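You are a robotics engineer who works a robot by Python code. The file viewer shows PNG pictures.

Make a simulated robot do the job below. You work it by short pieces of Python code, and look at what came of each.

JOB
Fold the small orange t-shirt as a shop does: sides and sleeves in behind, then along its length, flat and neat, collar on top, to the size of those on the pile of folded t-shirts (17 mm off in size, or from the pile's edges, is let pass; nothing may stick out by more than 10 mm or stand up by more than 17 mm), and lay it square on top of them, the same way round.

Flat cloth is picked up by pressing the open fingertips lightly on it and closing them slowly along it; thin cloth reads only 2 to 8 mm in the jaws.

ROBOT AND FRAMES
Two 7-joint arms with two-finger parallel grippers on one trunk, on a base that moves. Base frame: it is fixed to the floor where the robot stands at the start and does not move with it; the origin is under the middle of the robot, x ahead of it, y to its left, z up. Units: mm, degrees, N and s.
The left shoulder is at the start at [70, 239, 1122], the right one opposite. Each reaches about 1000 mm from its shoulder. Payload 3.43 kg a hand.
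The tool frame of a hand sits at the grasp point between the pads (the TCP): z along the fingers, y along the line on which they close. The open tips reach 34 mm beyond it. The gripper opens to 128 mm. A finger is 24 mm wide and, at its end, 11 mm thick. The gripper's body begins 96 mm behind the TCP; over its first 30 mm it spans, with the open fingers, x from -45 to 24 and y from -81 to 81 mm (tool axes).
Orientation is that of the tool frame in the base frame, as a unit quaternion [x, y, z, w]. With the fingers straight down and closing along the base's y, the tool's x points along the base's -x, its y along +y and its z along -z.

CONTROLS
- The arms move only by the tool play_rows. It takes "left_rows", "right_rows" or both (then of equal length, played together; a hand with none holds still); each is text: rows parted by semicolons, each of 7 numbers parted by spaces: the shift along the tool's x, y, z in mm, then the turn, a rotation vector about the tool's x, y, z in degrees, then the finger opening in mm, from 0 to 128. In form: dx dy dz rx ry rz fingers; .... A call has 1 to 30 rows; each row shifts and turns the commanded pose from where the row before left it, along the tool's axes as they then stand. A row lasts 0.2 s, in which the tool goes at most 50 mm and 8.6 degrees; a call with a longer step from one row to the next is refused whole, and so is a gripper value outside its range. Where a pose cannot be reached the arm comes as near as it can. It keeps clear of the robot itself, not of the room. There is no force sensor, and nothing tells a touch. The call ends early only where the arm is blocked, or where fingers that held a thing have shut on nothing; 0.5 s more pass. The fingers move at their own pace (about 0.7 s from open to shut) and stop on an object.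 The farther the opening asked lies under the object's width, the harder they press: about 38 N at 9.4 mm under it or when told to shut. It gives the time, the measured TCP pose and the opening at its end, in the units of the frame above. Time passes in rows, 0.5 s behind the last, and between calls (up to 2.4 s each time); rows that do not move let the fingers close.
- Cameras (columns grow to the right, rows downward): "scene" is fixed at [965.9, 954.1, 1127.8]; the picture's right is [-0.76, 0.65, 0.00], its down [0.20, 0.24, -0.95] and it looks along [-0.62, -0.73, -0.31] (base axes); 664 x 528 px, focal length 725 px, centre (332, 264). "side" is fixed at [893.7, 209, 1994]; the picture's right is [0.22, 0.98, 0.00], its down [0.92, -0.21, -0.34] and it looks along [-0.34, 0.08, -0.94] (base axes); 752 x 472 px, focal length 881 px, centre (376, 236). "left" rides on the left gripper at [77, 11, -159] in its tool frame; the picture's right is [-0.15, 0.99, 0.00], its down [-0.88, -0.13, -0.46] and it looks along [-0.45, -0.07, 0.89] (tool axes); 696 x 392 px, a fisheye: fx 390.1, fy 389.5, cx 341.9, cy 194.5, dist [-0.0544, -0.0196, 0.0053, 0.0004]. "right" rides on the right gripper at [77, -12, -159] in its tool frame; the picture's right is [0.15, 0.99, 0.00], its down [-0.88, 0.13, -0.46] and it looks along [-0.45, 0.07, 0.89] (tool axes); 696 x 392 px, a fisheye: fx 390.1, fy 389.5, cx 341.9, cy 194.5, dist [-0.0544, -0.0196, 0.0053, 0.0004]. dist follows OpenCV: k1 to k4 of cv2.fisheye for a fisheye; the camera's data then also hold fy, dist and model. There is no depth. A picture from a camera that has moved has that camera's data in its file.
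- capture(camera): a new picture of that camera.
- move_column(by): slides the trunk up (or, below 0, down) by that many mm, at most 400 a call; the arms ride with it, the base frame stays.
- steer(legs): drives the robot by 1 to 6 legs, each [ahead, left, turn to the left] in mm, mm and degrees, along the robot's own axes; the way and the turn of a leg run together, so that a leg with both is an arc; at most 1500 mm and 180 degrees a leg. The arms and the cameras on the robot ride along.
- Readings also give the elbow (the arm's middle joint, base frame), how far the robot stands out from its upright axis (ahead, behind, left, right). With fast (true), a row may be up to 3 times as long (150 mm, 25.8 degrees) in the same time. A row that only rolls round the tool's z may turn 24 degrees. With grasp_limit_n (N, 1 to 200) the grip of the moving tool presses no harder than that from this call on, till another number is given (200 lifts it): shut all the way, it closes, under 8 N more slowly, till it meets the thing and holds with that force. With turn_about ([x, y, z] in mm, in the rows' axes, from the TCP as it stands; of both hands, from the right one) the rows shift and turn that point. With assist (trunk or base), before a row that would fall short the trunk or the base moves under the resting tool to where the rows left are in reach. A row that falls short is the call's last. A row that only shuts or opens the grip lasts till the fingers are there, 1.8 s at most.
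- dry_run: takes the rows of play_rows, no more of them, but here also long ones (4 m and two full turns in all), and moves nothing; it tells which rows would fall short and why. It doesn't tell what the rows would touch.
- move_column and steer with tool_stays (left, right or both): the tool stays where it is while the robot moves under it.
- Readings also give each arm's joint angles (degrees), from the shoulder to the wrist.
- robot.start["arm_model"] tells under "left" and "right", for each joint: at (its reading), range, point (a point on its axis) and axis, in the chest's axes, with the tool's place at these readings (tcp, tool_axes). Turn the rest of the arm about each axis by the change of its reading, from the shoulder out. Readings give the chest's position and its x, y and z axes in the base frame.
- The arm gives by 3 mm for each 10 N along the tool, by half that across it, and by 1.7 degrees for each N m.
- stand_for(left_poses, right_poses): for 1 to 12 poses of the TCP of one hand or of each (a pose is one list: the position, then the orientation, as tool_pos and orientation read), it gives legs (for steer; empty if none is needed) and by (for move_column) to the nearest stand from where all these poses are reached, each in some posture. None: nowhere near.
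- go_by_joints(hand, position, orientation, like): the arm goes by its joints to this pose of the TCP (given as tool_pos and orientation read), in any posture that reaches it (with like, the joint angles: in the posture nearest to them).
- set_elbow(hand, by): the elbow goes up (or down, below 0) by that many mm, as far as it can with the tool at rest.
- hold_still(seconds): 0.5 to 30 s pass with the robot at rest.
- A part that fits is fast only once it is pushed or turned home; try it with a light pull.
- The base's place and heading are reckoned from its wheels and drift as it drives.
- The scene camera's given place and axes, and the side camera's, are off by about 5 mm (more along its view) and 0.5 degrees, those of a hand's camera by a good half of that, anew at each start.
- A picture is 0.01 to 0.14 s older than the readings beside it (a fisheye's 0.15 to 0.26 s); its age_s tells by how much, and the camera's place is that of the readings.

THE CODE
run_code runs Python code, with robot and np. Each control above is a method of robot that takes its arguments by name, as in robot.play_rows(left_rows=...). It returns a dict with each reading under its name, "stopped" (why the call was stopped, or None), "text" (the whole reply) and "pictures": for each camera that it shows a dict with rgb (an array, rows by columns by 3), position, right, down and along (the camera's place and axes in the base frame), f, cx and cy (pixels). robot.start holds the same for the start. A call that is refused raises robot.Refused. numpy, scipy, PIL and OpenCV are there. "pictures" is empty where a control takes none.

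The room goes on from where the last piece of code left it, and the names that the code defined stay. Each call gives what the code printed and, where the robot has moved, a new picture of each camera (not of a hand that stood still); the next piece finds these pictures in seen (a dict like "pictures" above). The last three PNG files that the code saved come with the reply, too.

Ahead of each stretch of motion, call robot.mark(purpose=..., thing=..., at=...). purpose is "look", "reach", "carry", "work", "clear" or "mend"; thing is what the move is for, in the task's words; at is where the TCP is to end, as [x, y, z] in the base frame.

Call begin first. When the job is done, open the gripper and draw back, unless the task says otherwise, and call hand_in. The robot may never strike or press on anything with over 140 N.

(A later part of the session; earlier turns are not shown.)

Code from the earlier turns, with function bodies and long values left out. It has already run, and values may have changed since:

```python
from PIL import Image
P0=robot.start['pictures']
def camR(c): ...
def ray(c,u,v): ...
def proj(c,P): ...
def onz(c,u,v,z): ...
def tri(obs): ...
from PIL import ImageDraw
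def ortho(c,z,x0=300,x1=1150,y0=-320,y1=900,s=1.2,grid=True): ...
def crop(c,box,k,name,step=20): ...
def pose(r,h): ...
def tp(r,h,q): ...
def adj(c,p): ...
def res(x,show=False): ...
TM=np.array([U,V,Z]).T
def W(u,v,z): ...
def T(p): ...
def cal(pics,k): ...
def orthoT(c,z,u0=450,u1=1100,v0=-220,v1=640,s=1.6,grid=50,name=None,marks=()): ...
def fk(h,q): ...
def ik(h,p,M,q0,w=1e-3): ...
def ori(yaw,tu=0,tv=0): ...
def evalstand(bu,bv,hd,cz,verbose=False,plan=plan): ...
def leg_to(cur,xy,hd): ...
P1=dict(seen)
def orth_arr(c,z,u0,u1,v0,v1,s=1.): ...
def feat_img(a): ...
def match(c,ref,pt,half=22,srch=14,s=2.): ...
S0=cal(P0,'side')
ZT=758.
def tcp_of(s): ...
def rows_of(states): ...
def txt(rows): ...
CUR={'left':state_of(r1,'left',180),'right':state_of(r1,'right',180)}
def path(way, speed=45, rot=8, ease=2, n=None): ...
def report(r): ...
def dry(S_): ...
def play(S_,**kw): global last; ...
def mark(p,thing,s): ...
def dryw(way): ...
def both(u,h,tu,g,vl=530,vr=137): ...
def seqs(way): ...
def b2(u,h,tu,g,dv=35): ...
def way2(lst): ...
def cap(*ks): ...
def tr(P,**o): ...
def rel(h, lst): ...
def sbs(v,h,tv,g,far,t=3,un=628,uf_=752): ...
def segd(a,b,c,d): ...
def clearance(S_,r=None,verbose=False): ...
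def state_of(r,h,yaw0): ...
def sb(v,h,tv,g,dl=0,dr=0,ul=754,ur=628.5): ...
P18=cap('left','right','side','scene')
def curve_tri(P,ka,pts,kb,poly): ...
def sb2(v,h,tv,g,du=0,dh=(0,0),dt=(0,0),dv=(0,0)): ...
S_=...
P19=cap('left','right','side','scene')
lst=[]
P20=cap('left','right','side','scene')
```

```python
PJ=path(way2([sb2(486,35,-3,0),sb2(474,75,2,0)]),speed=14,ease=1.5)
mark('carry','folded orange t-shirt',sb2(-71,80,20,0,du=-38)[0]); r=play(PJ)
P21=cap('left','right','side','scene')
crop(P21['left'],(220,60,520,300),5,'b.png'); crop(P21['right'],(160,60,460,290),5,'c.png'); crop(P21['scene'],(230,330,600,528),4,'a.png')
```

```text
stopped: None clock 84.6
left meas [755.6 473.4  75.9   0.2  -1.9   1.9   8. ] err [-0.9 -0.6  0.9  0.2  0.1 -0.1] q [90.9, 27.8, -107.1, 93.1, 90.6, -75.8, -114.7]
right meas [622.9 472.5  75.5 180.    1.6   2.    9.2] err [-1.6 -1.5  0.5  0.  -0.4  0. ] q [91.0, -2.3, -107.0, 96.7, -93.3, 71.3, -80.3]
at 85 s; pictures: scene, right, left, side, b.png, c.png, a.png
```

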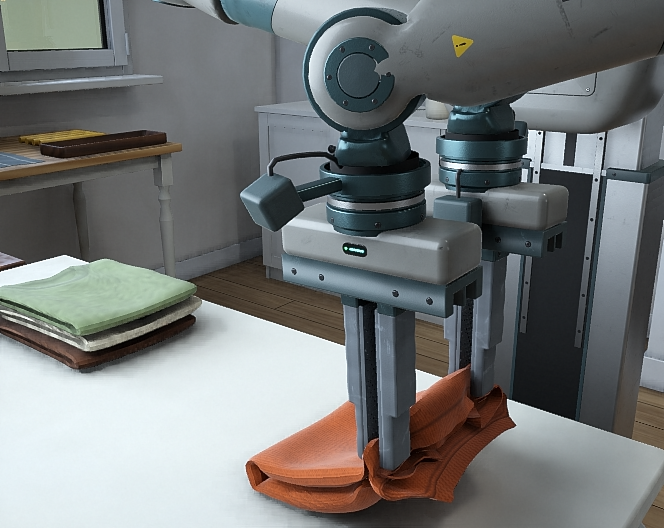

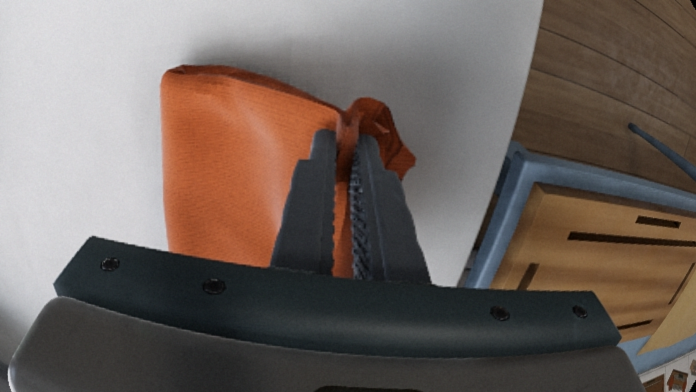

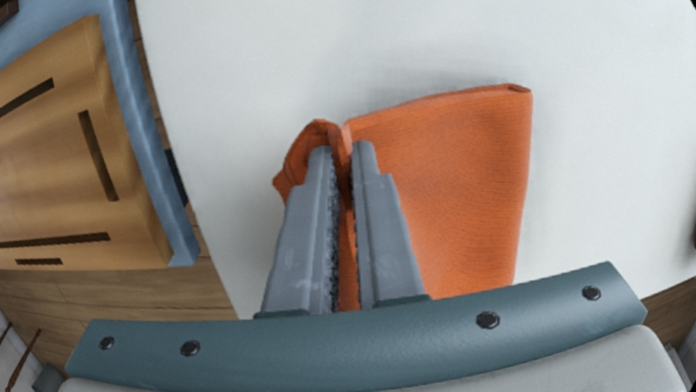

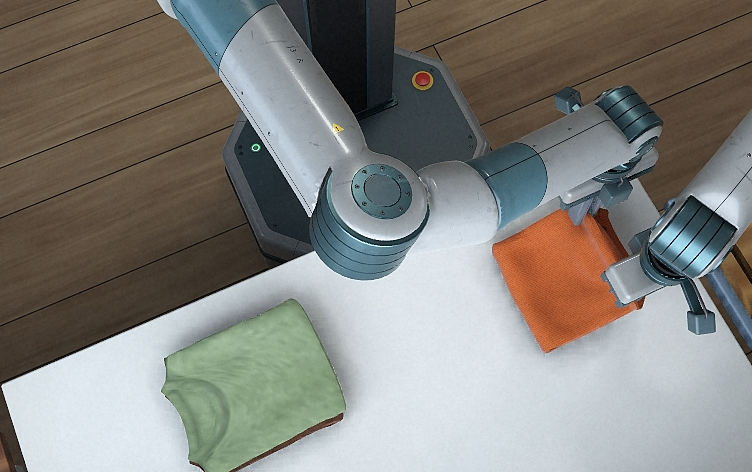

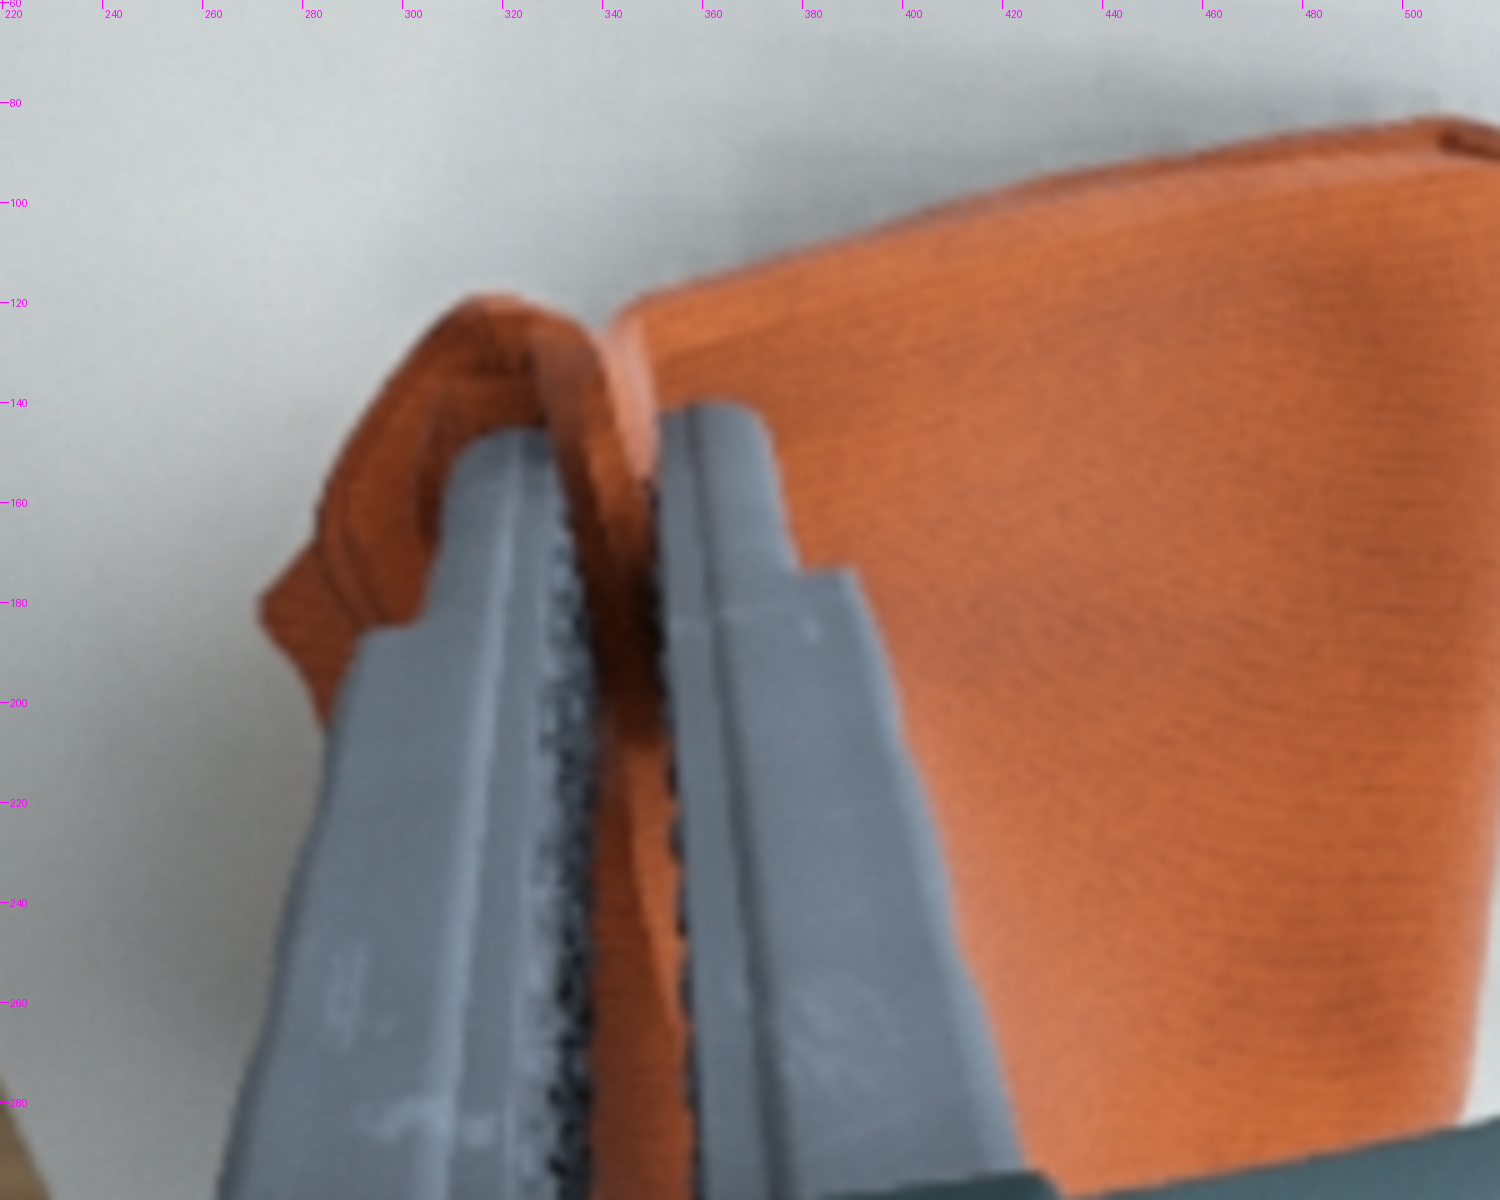

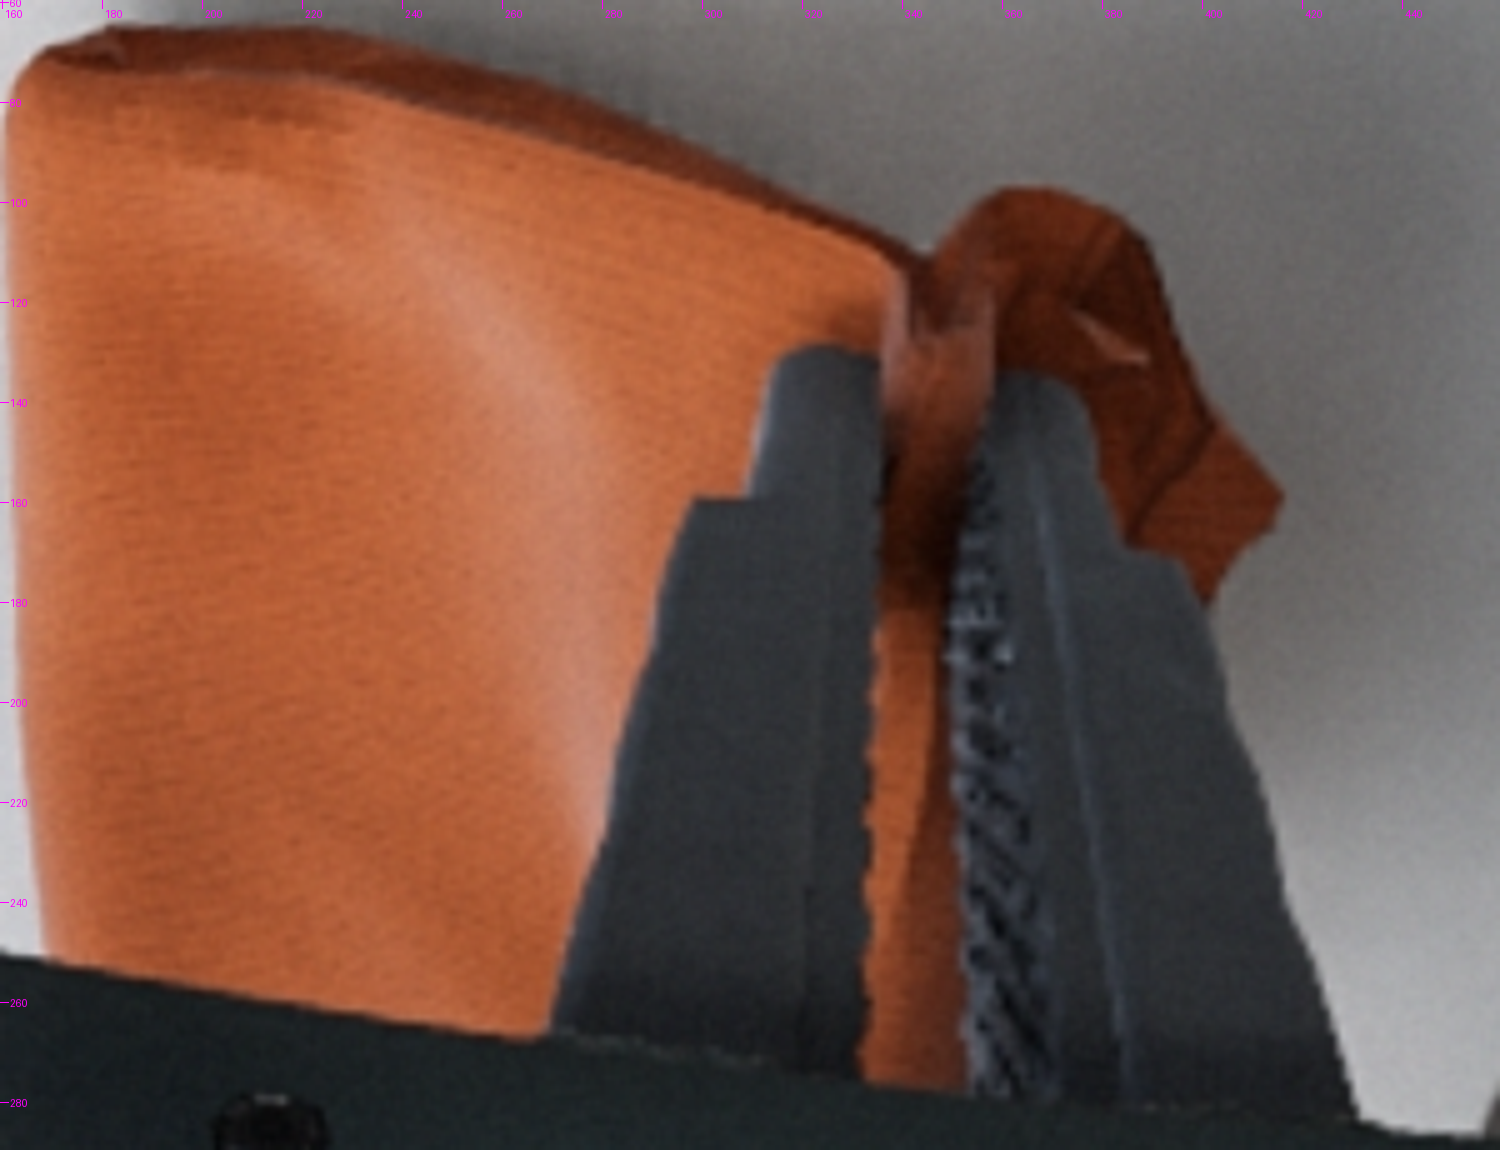

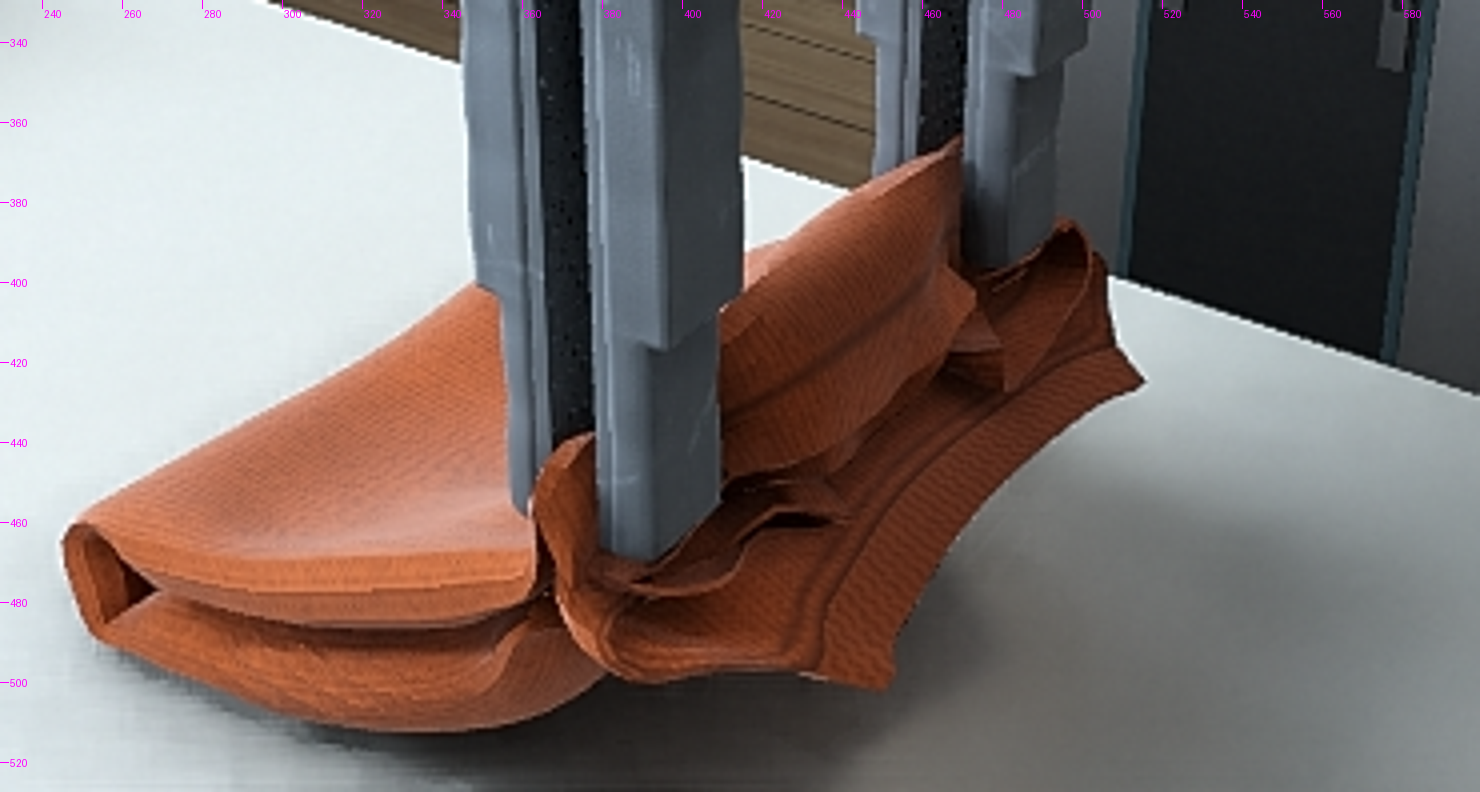

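```python
PK=path(way2([sb2(464,125,9,0,du=-5),sb2(460,165,16,0,du=-24),sb2(460,178,20,0,du=-38)]),speed=18,rot=4,ease=1.5)
print(len(PK['left'])); r=play(PK)
P22=cap('left','right','side','scene')
crop(P22['scene'],(250,180,600,528),3,'a.png')
```

```text
9
stopped: None clock 87.5
left meas [718.  458.1 178.5   0.2  -2.   20.    8. ] err [-0.5 -1.9  0.5  0.2  0.   0. ] q [101.8, 18.0, -108.8, 97.1, 96.6, -93.8, -103.2]
right meas [584.6 458.3 178.4 179.8   1.8  20.    8.8] err [-1.9 -1.7  0.4 -0.2 -0.2 -0. ] q [94.7, 11.8, -97.3, 117.3, -96.8, 63.7, -72.1]
at 88 s; pictures: scene, right, left, side, a.png
```

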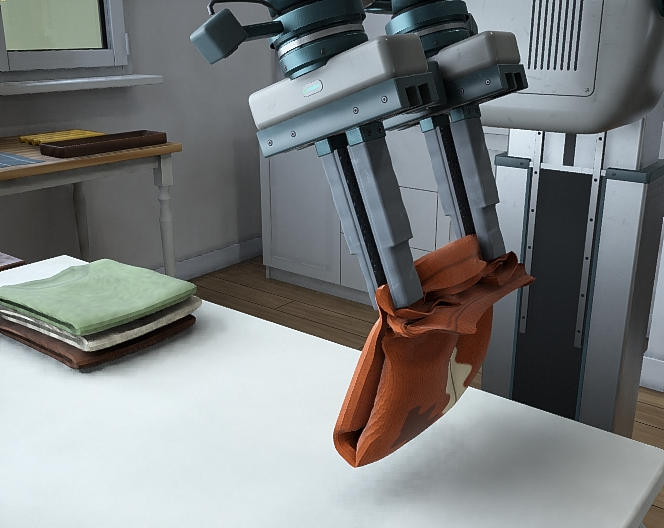

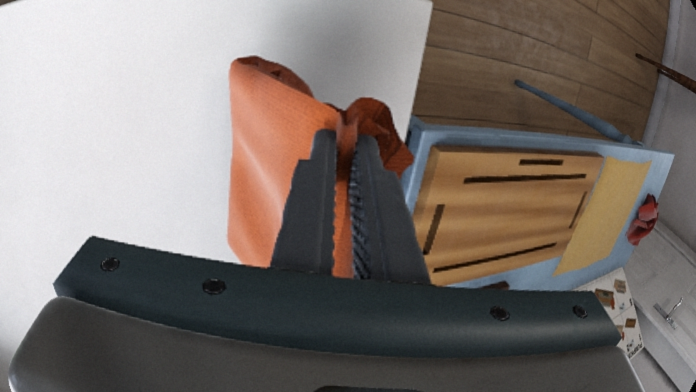

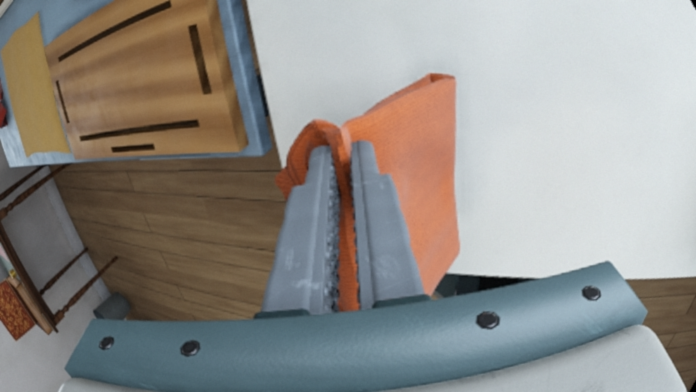

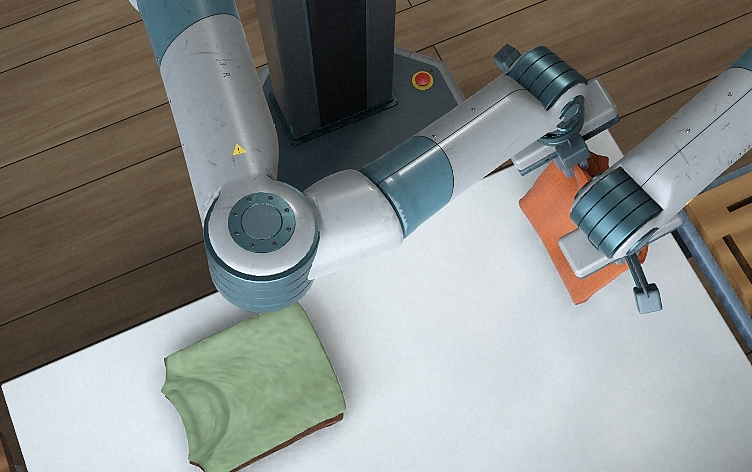

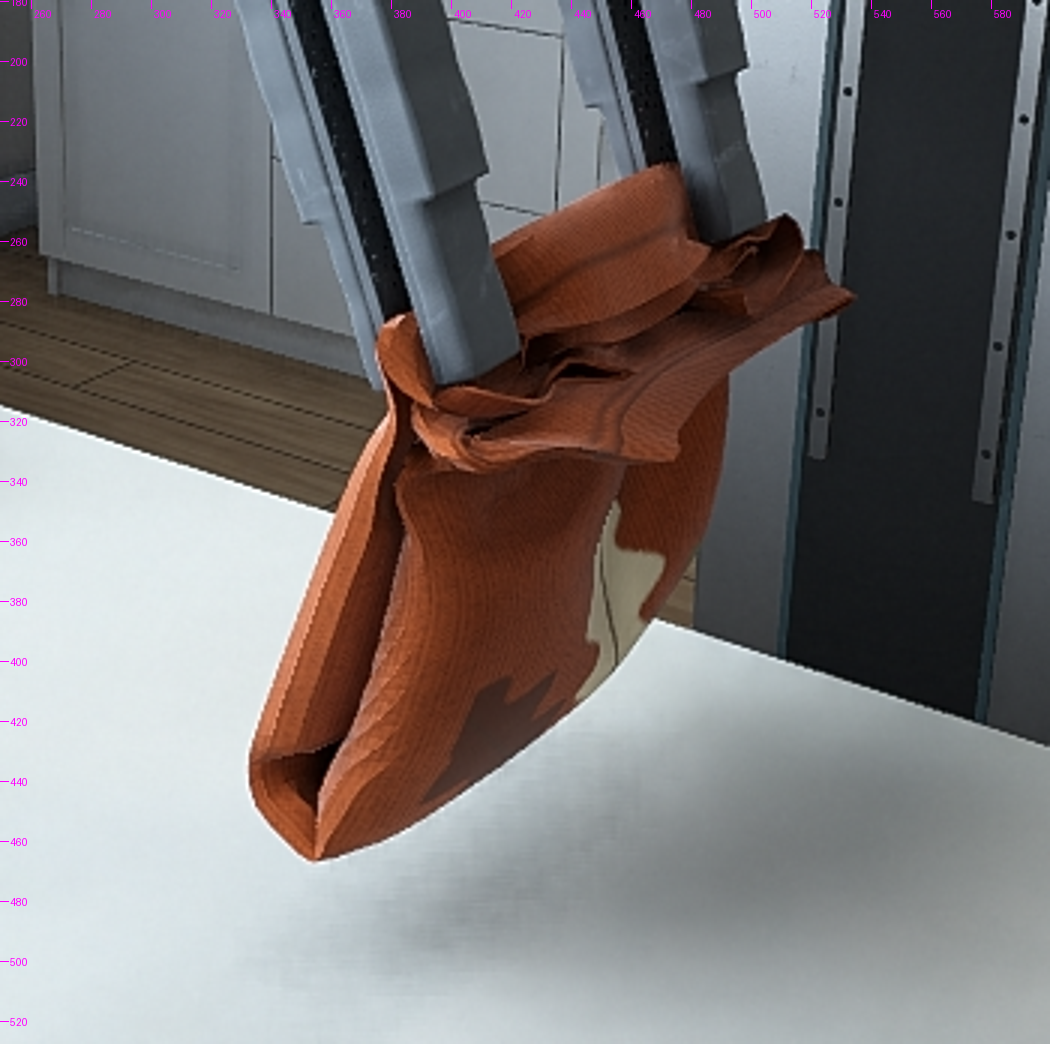

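```python
def onu(c,uv,u):
    o,d=ray(c,*uv); o,d=T(o),TM.T@d; return (o+d*(u-o[0])/d[0]-[0,0,ZT]).round(1)
def onv(c,uv,v):
    o,d=ray(c,*uv); o,d=T(o),TM.T@d; return (o+d*(v-o[1])/d[1]-[0,0,ZT]).round(1)
c=cal(P22,'scene')
for uv in [(355,466),(333,438),(352,372),(380,320),(385,345),(378,380),(408,336)]: print(uv,onu(c,uv,738))
print('collar far tip',tr(P22,scene=(476,333),left=(276,182)),'near',tr(P22,scene=(535,279),right=(415,158)))
print('fold corner',tr(P22,scene=(333,436),left=(455,77),side=(577,304)))
print('pile: far-left top',tr(P0,scene=(78,327),side=(345,409)),'near-left',tr(P0,scene=(195,285),side=(296,300),right=(419,184)))
for uv in [(80,326),(110,318),(140,305),(170,293),(192,284)]: print('pile fold top',onv(cal(P0,'scene'),uv,58))
for uv in [(70,322),(40,308),(5,297)]: print('pile far top',onu(cal(P0,'scene'),uv,733))
for uv in [(190,281),(150,268),(106,258)]: print('pile near top',onu(cal(P0,'scene'),uv,570))
ims=[orthoT(cal(P,k),810,530,780,-190,100,2.4,grid=20) for P,k in((P1,'right'),(P0,'side'))]
im=Image.new('RGB',(ims[0].width*2,ims[0].height)); [im.paste(x,(i*x.width,0)) for i,x in enumerate(ims)]; im.save('a.png')
```

```text
(355, 466) [738.  434.7  41.5]
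(333, 438) [738.  412.7  58.2]
(352, 372) [738.  430.8 121.9]
(380, 320) [738.  455.1 170.4]
(385, 345) [738.  459.9 152.3]
(378, 380) [738.  454.6 122.7]
(408, 336) [738.  478.9 164.5]
collar far tip (array([698.7, 511.9, 163.1]), [1.1, 1.1]) near (array([591.3, 508.3, 172.9]), [0.4, 0.4])
fold corner (array([735.2, 409.7,  57.8]), [0.6, 1.3, 0.9])
pile: far-left top (array([734.3,  58.1,  59.4]), [0.6, 0.6]) near-left (array([567. ,  56.9,  59.8]), [0.7, 1.1, 1.0])
pile fold top [732.4  58.   59.7]
pile fold top [694.2  58.   56.8]
pile fold top [652.4  58.   59.8]
pile fold top [607.6  58.   61.7]
pile fold top [572.4  58.   63.5]
pile far top [733.   40.   59.9]
pile far top [733.  -19.9  61.9]
pile far top [733.  -98.5  57. ]
pile near top [570.   51.7  65.5]
pile near top [570.  -27.1  66.5]
pile near top [ 570.  -124.5   61.2]
at 88 s; pictures: a.png
```

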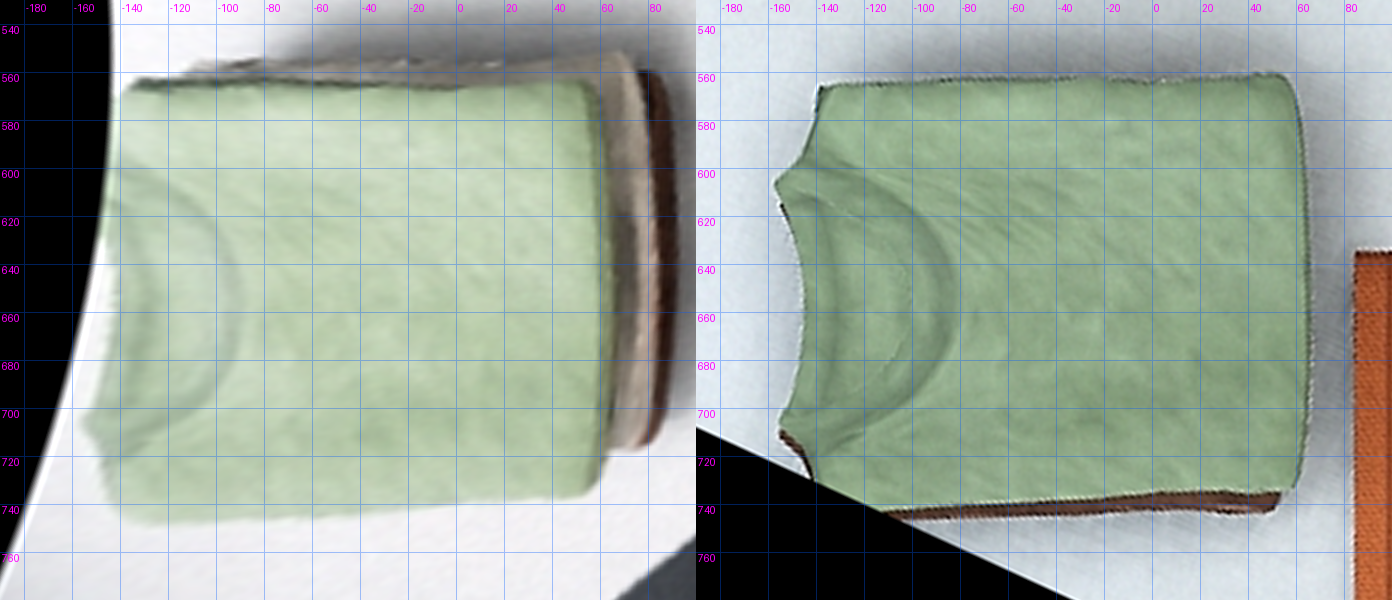

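```python
for step in (300,320):
    seq=[sb2(v+step,h,t,0,du=-38) for v,h,t in [(100,158,28),(30,160,33),(-40,120,35),(-72,92,35),(-105,110,25),(-20,130,0),(-165,80,0),(-120,170,0)]]
    print(step); dryw(way2(seq))
```

```text
300
left hand would fall short: row 4 (row 4: joint 2, 6 at its end (1 is at the shoulder); short by 4.0 mm and 0.0 degrees; another posture of the arm reaches the last pose; with assist the robot looks for a place from which the rows are in reach)
320
every row is in reach
at 89 s; pictures: scene, side
```

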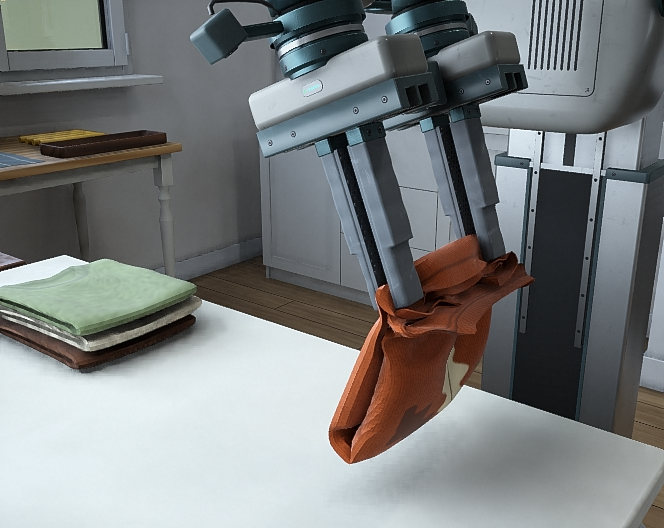

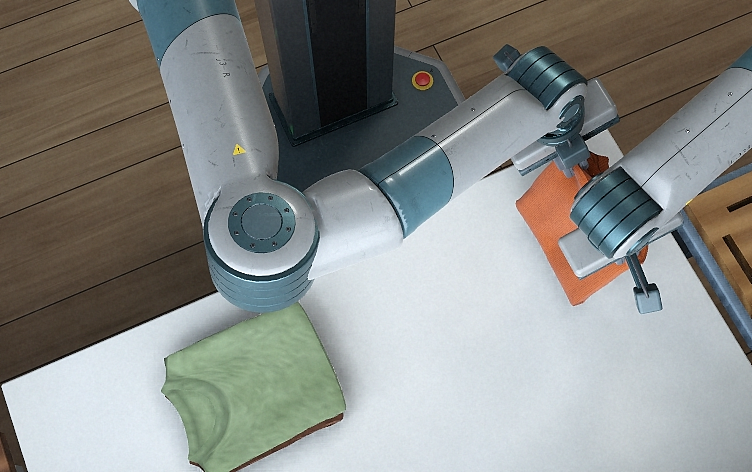

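```python
before={h:state_of(last,h,CUR[h][3]) for h in CUR}; b0=last['robot x, y, heading']
mark('carry','folded orange t-shirt',sb2(-72,90,35,0,du=-38)[0])
r=robot.steer(legs=[[0,-322,0]]); print(r['text']); last=r
for h in CUR:
    now=state_of(r,h,CUR[h][3]); print(h,now.round(1),(now-before[h]).round(1))
P23=cap('left','right','side','scene')
im=Image.fromarray(P23['scene']['rgb']).resize((664*3,528*3),Image.BICUBIC); d=ImageDraw.Draw(im)
for h in CUR:
  for sx in(-11.6,11.6):
    for sy in (-15.5,15.5):
      p=(proj(cal(P23,'scene'),tp(r,h,(sx,sy,34)))+.5)*3; d.ellipse([p[0]-2,p[1]-2,p[0]+2,p[1]+2],fill=(0,255,0))
im.crop((0,400,1000,1300)).save('a.png')
```

```text
clock: 91.1
left_tool_pos: [676.2, 271.2, 969.3]
left_orientation: [0.978, 0.108, -0.035, -0.173]
left_grip_width: 8.0
left_joint angles: [101.8, 18.1, -108.8, 97.2, 96.6, -93.8, -103.2]
left_elbow: [523.0, 473.0, 1282.0]
right_tool_pos: [543.5, 242.8, 968.6]
right_orientation: [-0.1, 0.979, 0.176, -0.003]
right_grip_width: 8.8
right_joint angles: [94.7, 11.7, -97.3, 117.2, -96.8, 63.7, -72.1]
right_elbow: [670.0, -147.0, 1237.0]
trunk travel left (down, up): [-686.0, 254.0]
robot x, y, heading: [129.0, 37.3, 12.0]
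stands out: [690.0, 300.0, 410.0, 370.0]
chest position: [130.9, 34.8, 1205.9]
chest axes: [[0.9781, 0.2081, -0.0047], [-0.2081, 0.9781, 0.0034], [0.0053, -0.0024, 1.0]]
left [716.8 135.6 179.4   0.2  -2.   20.2   8. ] [  -1.2 -322.5    0.9    0.     0.     0.2    0. ]
right [583.3 135.5 178.7 179.9   1.8  20.2   8.8] [  -1.2 -322.7    0.3    0.1    0.     0.2    0. ]
at 91 s; pictures: scene, right, left, side, a.png
```

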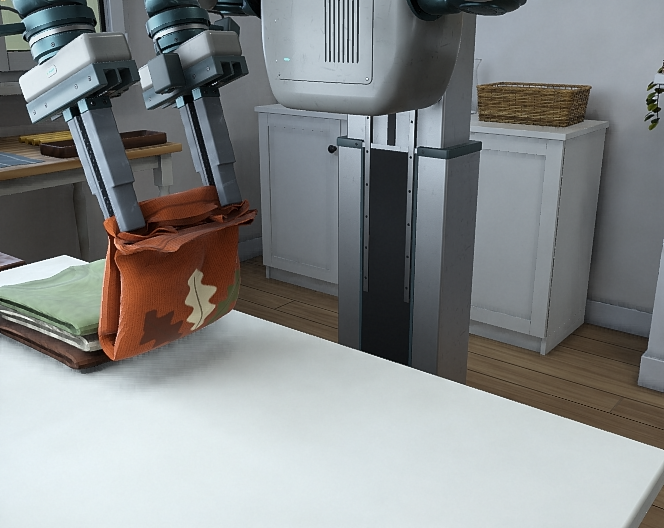

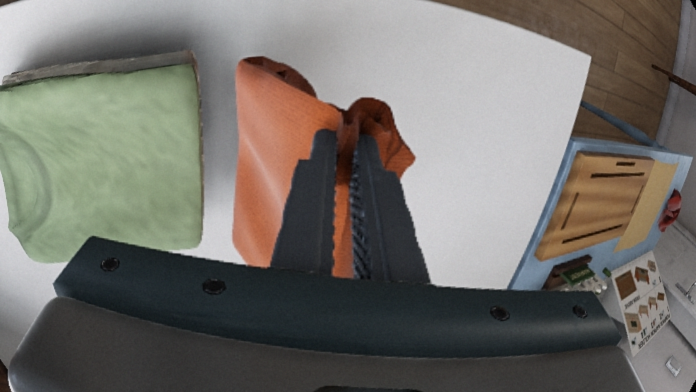

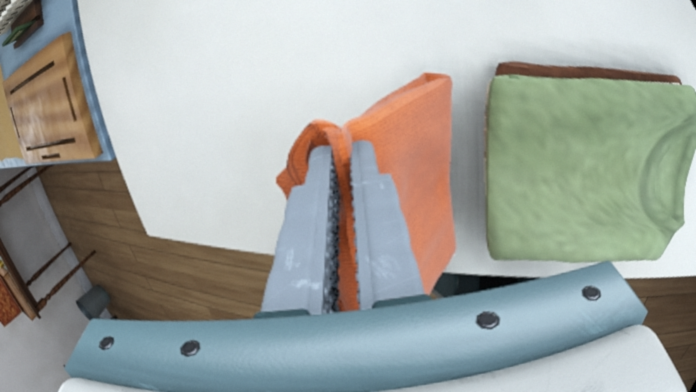

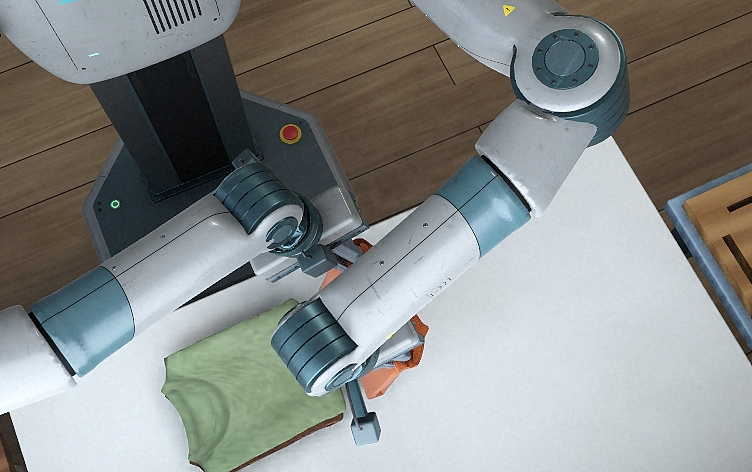

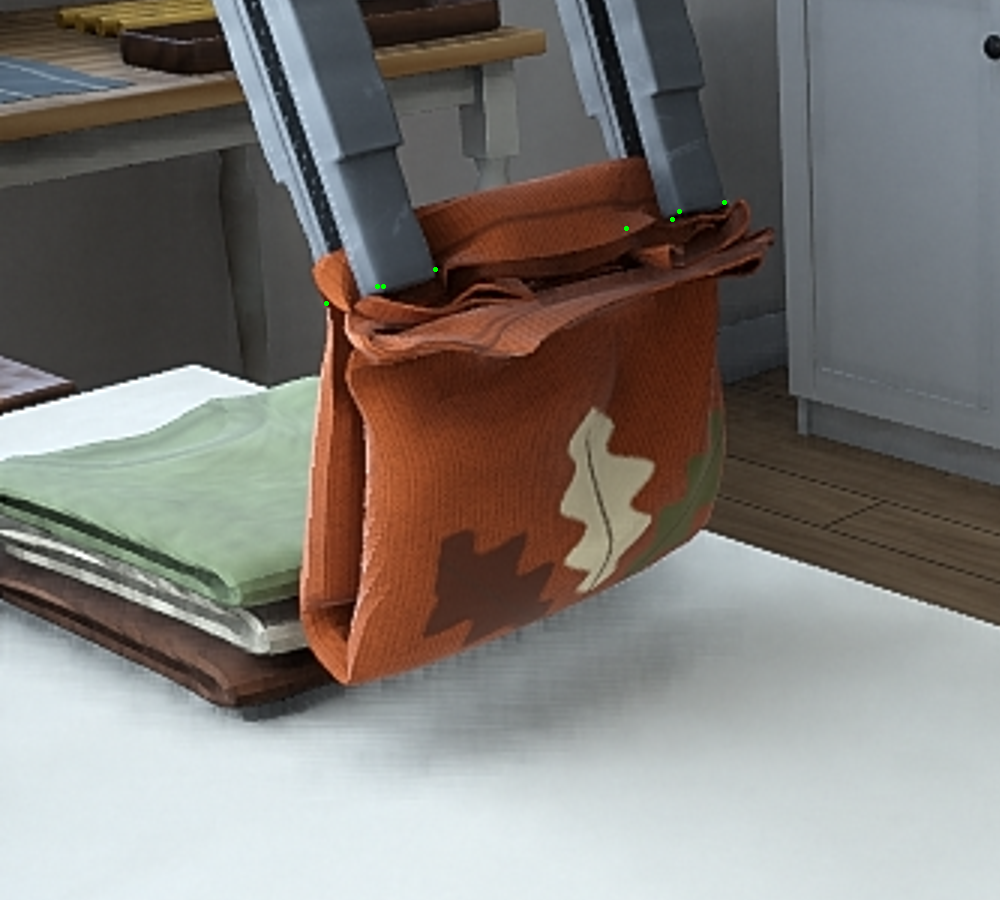

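```python
for h in CUR: CUR[h][0]+=-1.2; CUR[h][1]+=-322.6
ims=[orthoT(cal(P,k),ZT+58,530,780,-190,170,2,grid=20) for P,k in((P23,'right'),(P23,'left'),(P0,'side'))]
im=Image.new('RGB',(ims[0].width*2,ims[0].height*2)); [im.paste(x,((i%2)*x.width,(i//2)*x.height)) for i,x in enumerate(ims)]; im.save('a.png')
print('hem corner far',tr(P23,left=(451,76),scene=(101,334)))
print('bottom far',tr(P23,left=(425,73),scene=(115,361)))
print('near corner',tr(P23,right=(238,64),left=(455,250)))
print('table corner',T(onz(cal(P23,'right'),591,55,ZT+1.5)),T(onz(cal(P23,'left'),147,235,ZT+1.5)), 'side',T(onz(S0,605.5,126,ZT+1.5)))
```

```text
hem corner far (array([732.3,  91.9,  58.4]), [2.5, 2.5])
bottom far (array([731.6, 114.9,  34.2]), [0.5, 0.5])
near corner (array([563.3,  93.7,  49. ]), [2.1, 2.1])
table corner [486.72805585 609.20659842 759.5       ] [488.40261306 616.64077785 759.5       ] side [491.9740927  611.23498644 759.5       ]
at 91 s; pictures: a.png
```

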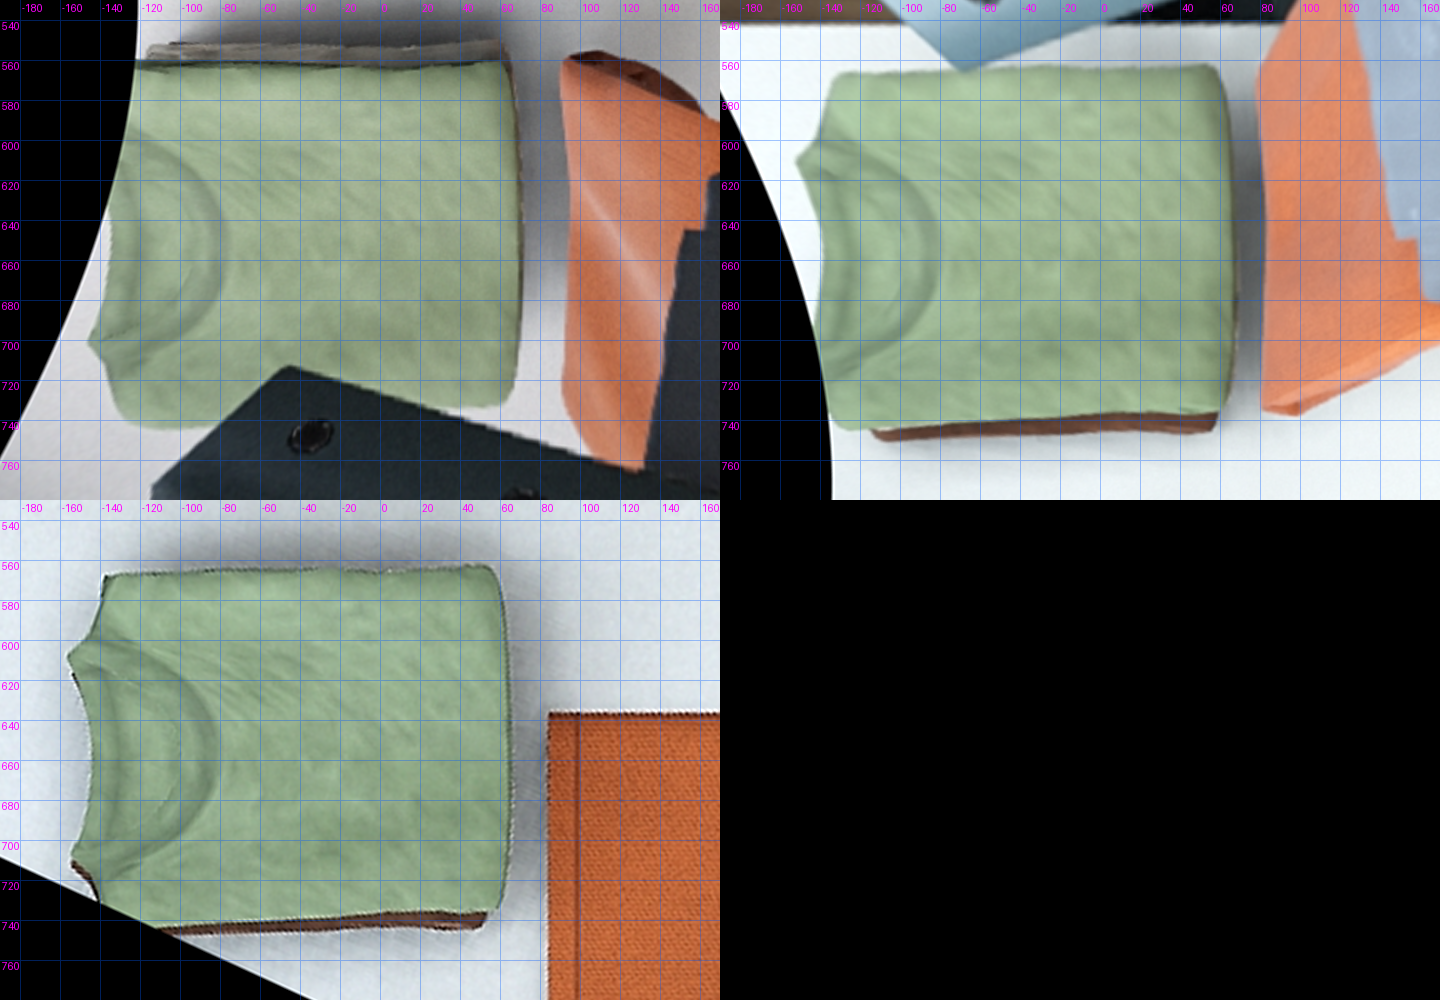

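```python
wp=[(126,160,24,-39),(80,154,29,-39),(28,150,32,-38),(-14,134,33,-37),(-44,113,33,-36.5),(-62,97,32,-36)]
PL=path(way2([sb2(v,h,t,0,du=du) for v,h,t,du in wp]),speed=16,rot=4)
print(len(PL['left']),clearance(PL)); rr=dry(PL)
if 'every row' in rr['text']:
    r=play(PL)
    P24=cap('left','right','side','scene')
    crop(P24['scene'],(0,180,260,400),5,'a.png',10)
    ims=[orthoT(cal(P24,k),ZT+75,530,780,-190,130,2.3,grid=20) for k in('right','left','side')]
    im=Image.new('RGB',(ims[0].width*2,ims[0].height*2)); [im.paste(x,((i%2)*x.width,(i//2)*x.height)) for i,x in enumerate(ims)]; im.save('b.png')
```

```text
18 [15. 15. 15. 15. 15. 15. 15. 15. 15. 15. 15. 15. 15. 15. 15. 15. 15. 15.]
every row is in reach
stopped: None clock 98.1
left meas [720.9 -60.5  97.6   0.2  -1.7  32.3   7.6] err [0.4 1.5 0.6 0.2 0.3 0.3] q [90.3, -17.4, -113.8, 57.8, 95.8, -101.4, -105.7]
right meas [586.4 -61.2  97.7 179.6   1.9  32.1   8.8] err [-2.1  0.8  0.7 -0.4 -0.1  0.1] q [82.6, 47.9, -102.9, 129.8, -104.2, 47.2, -96.0]
at 98 s; pictures: scene, right, left, side, a.png, b.png
```

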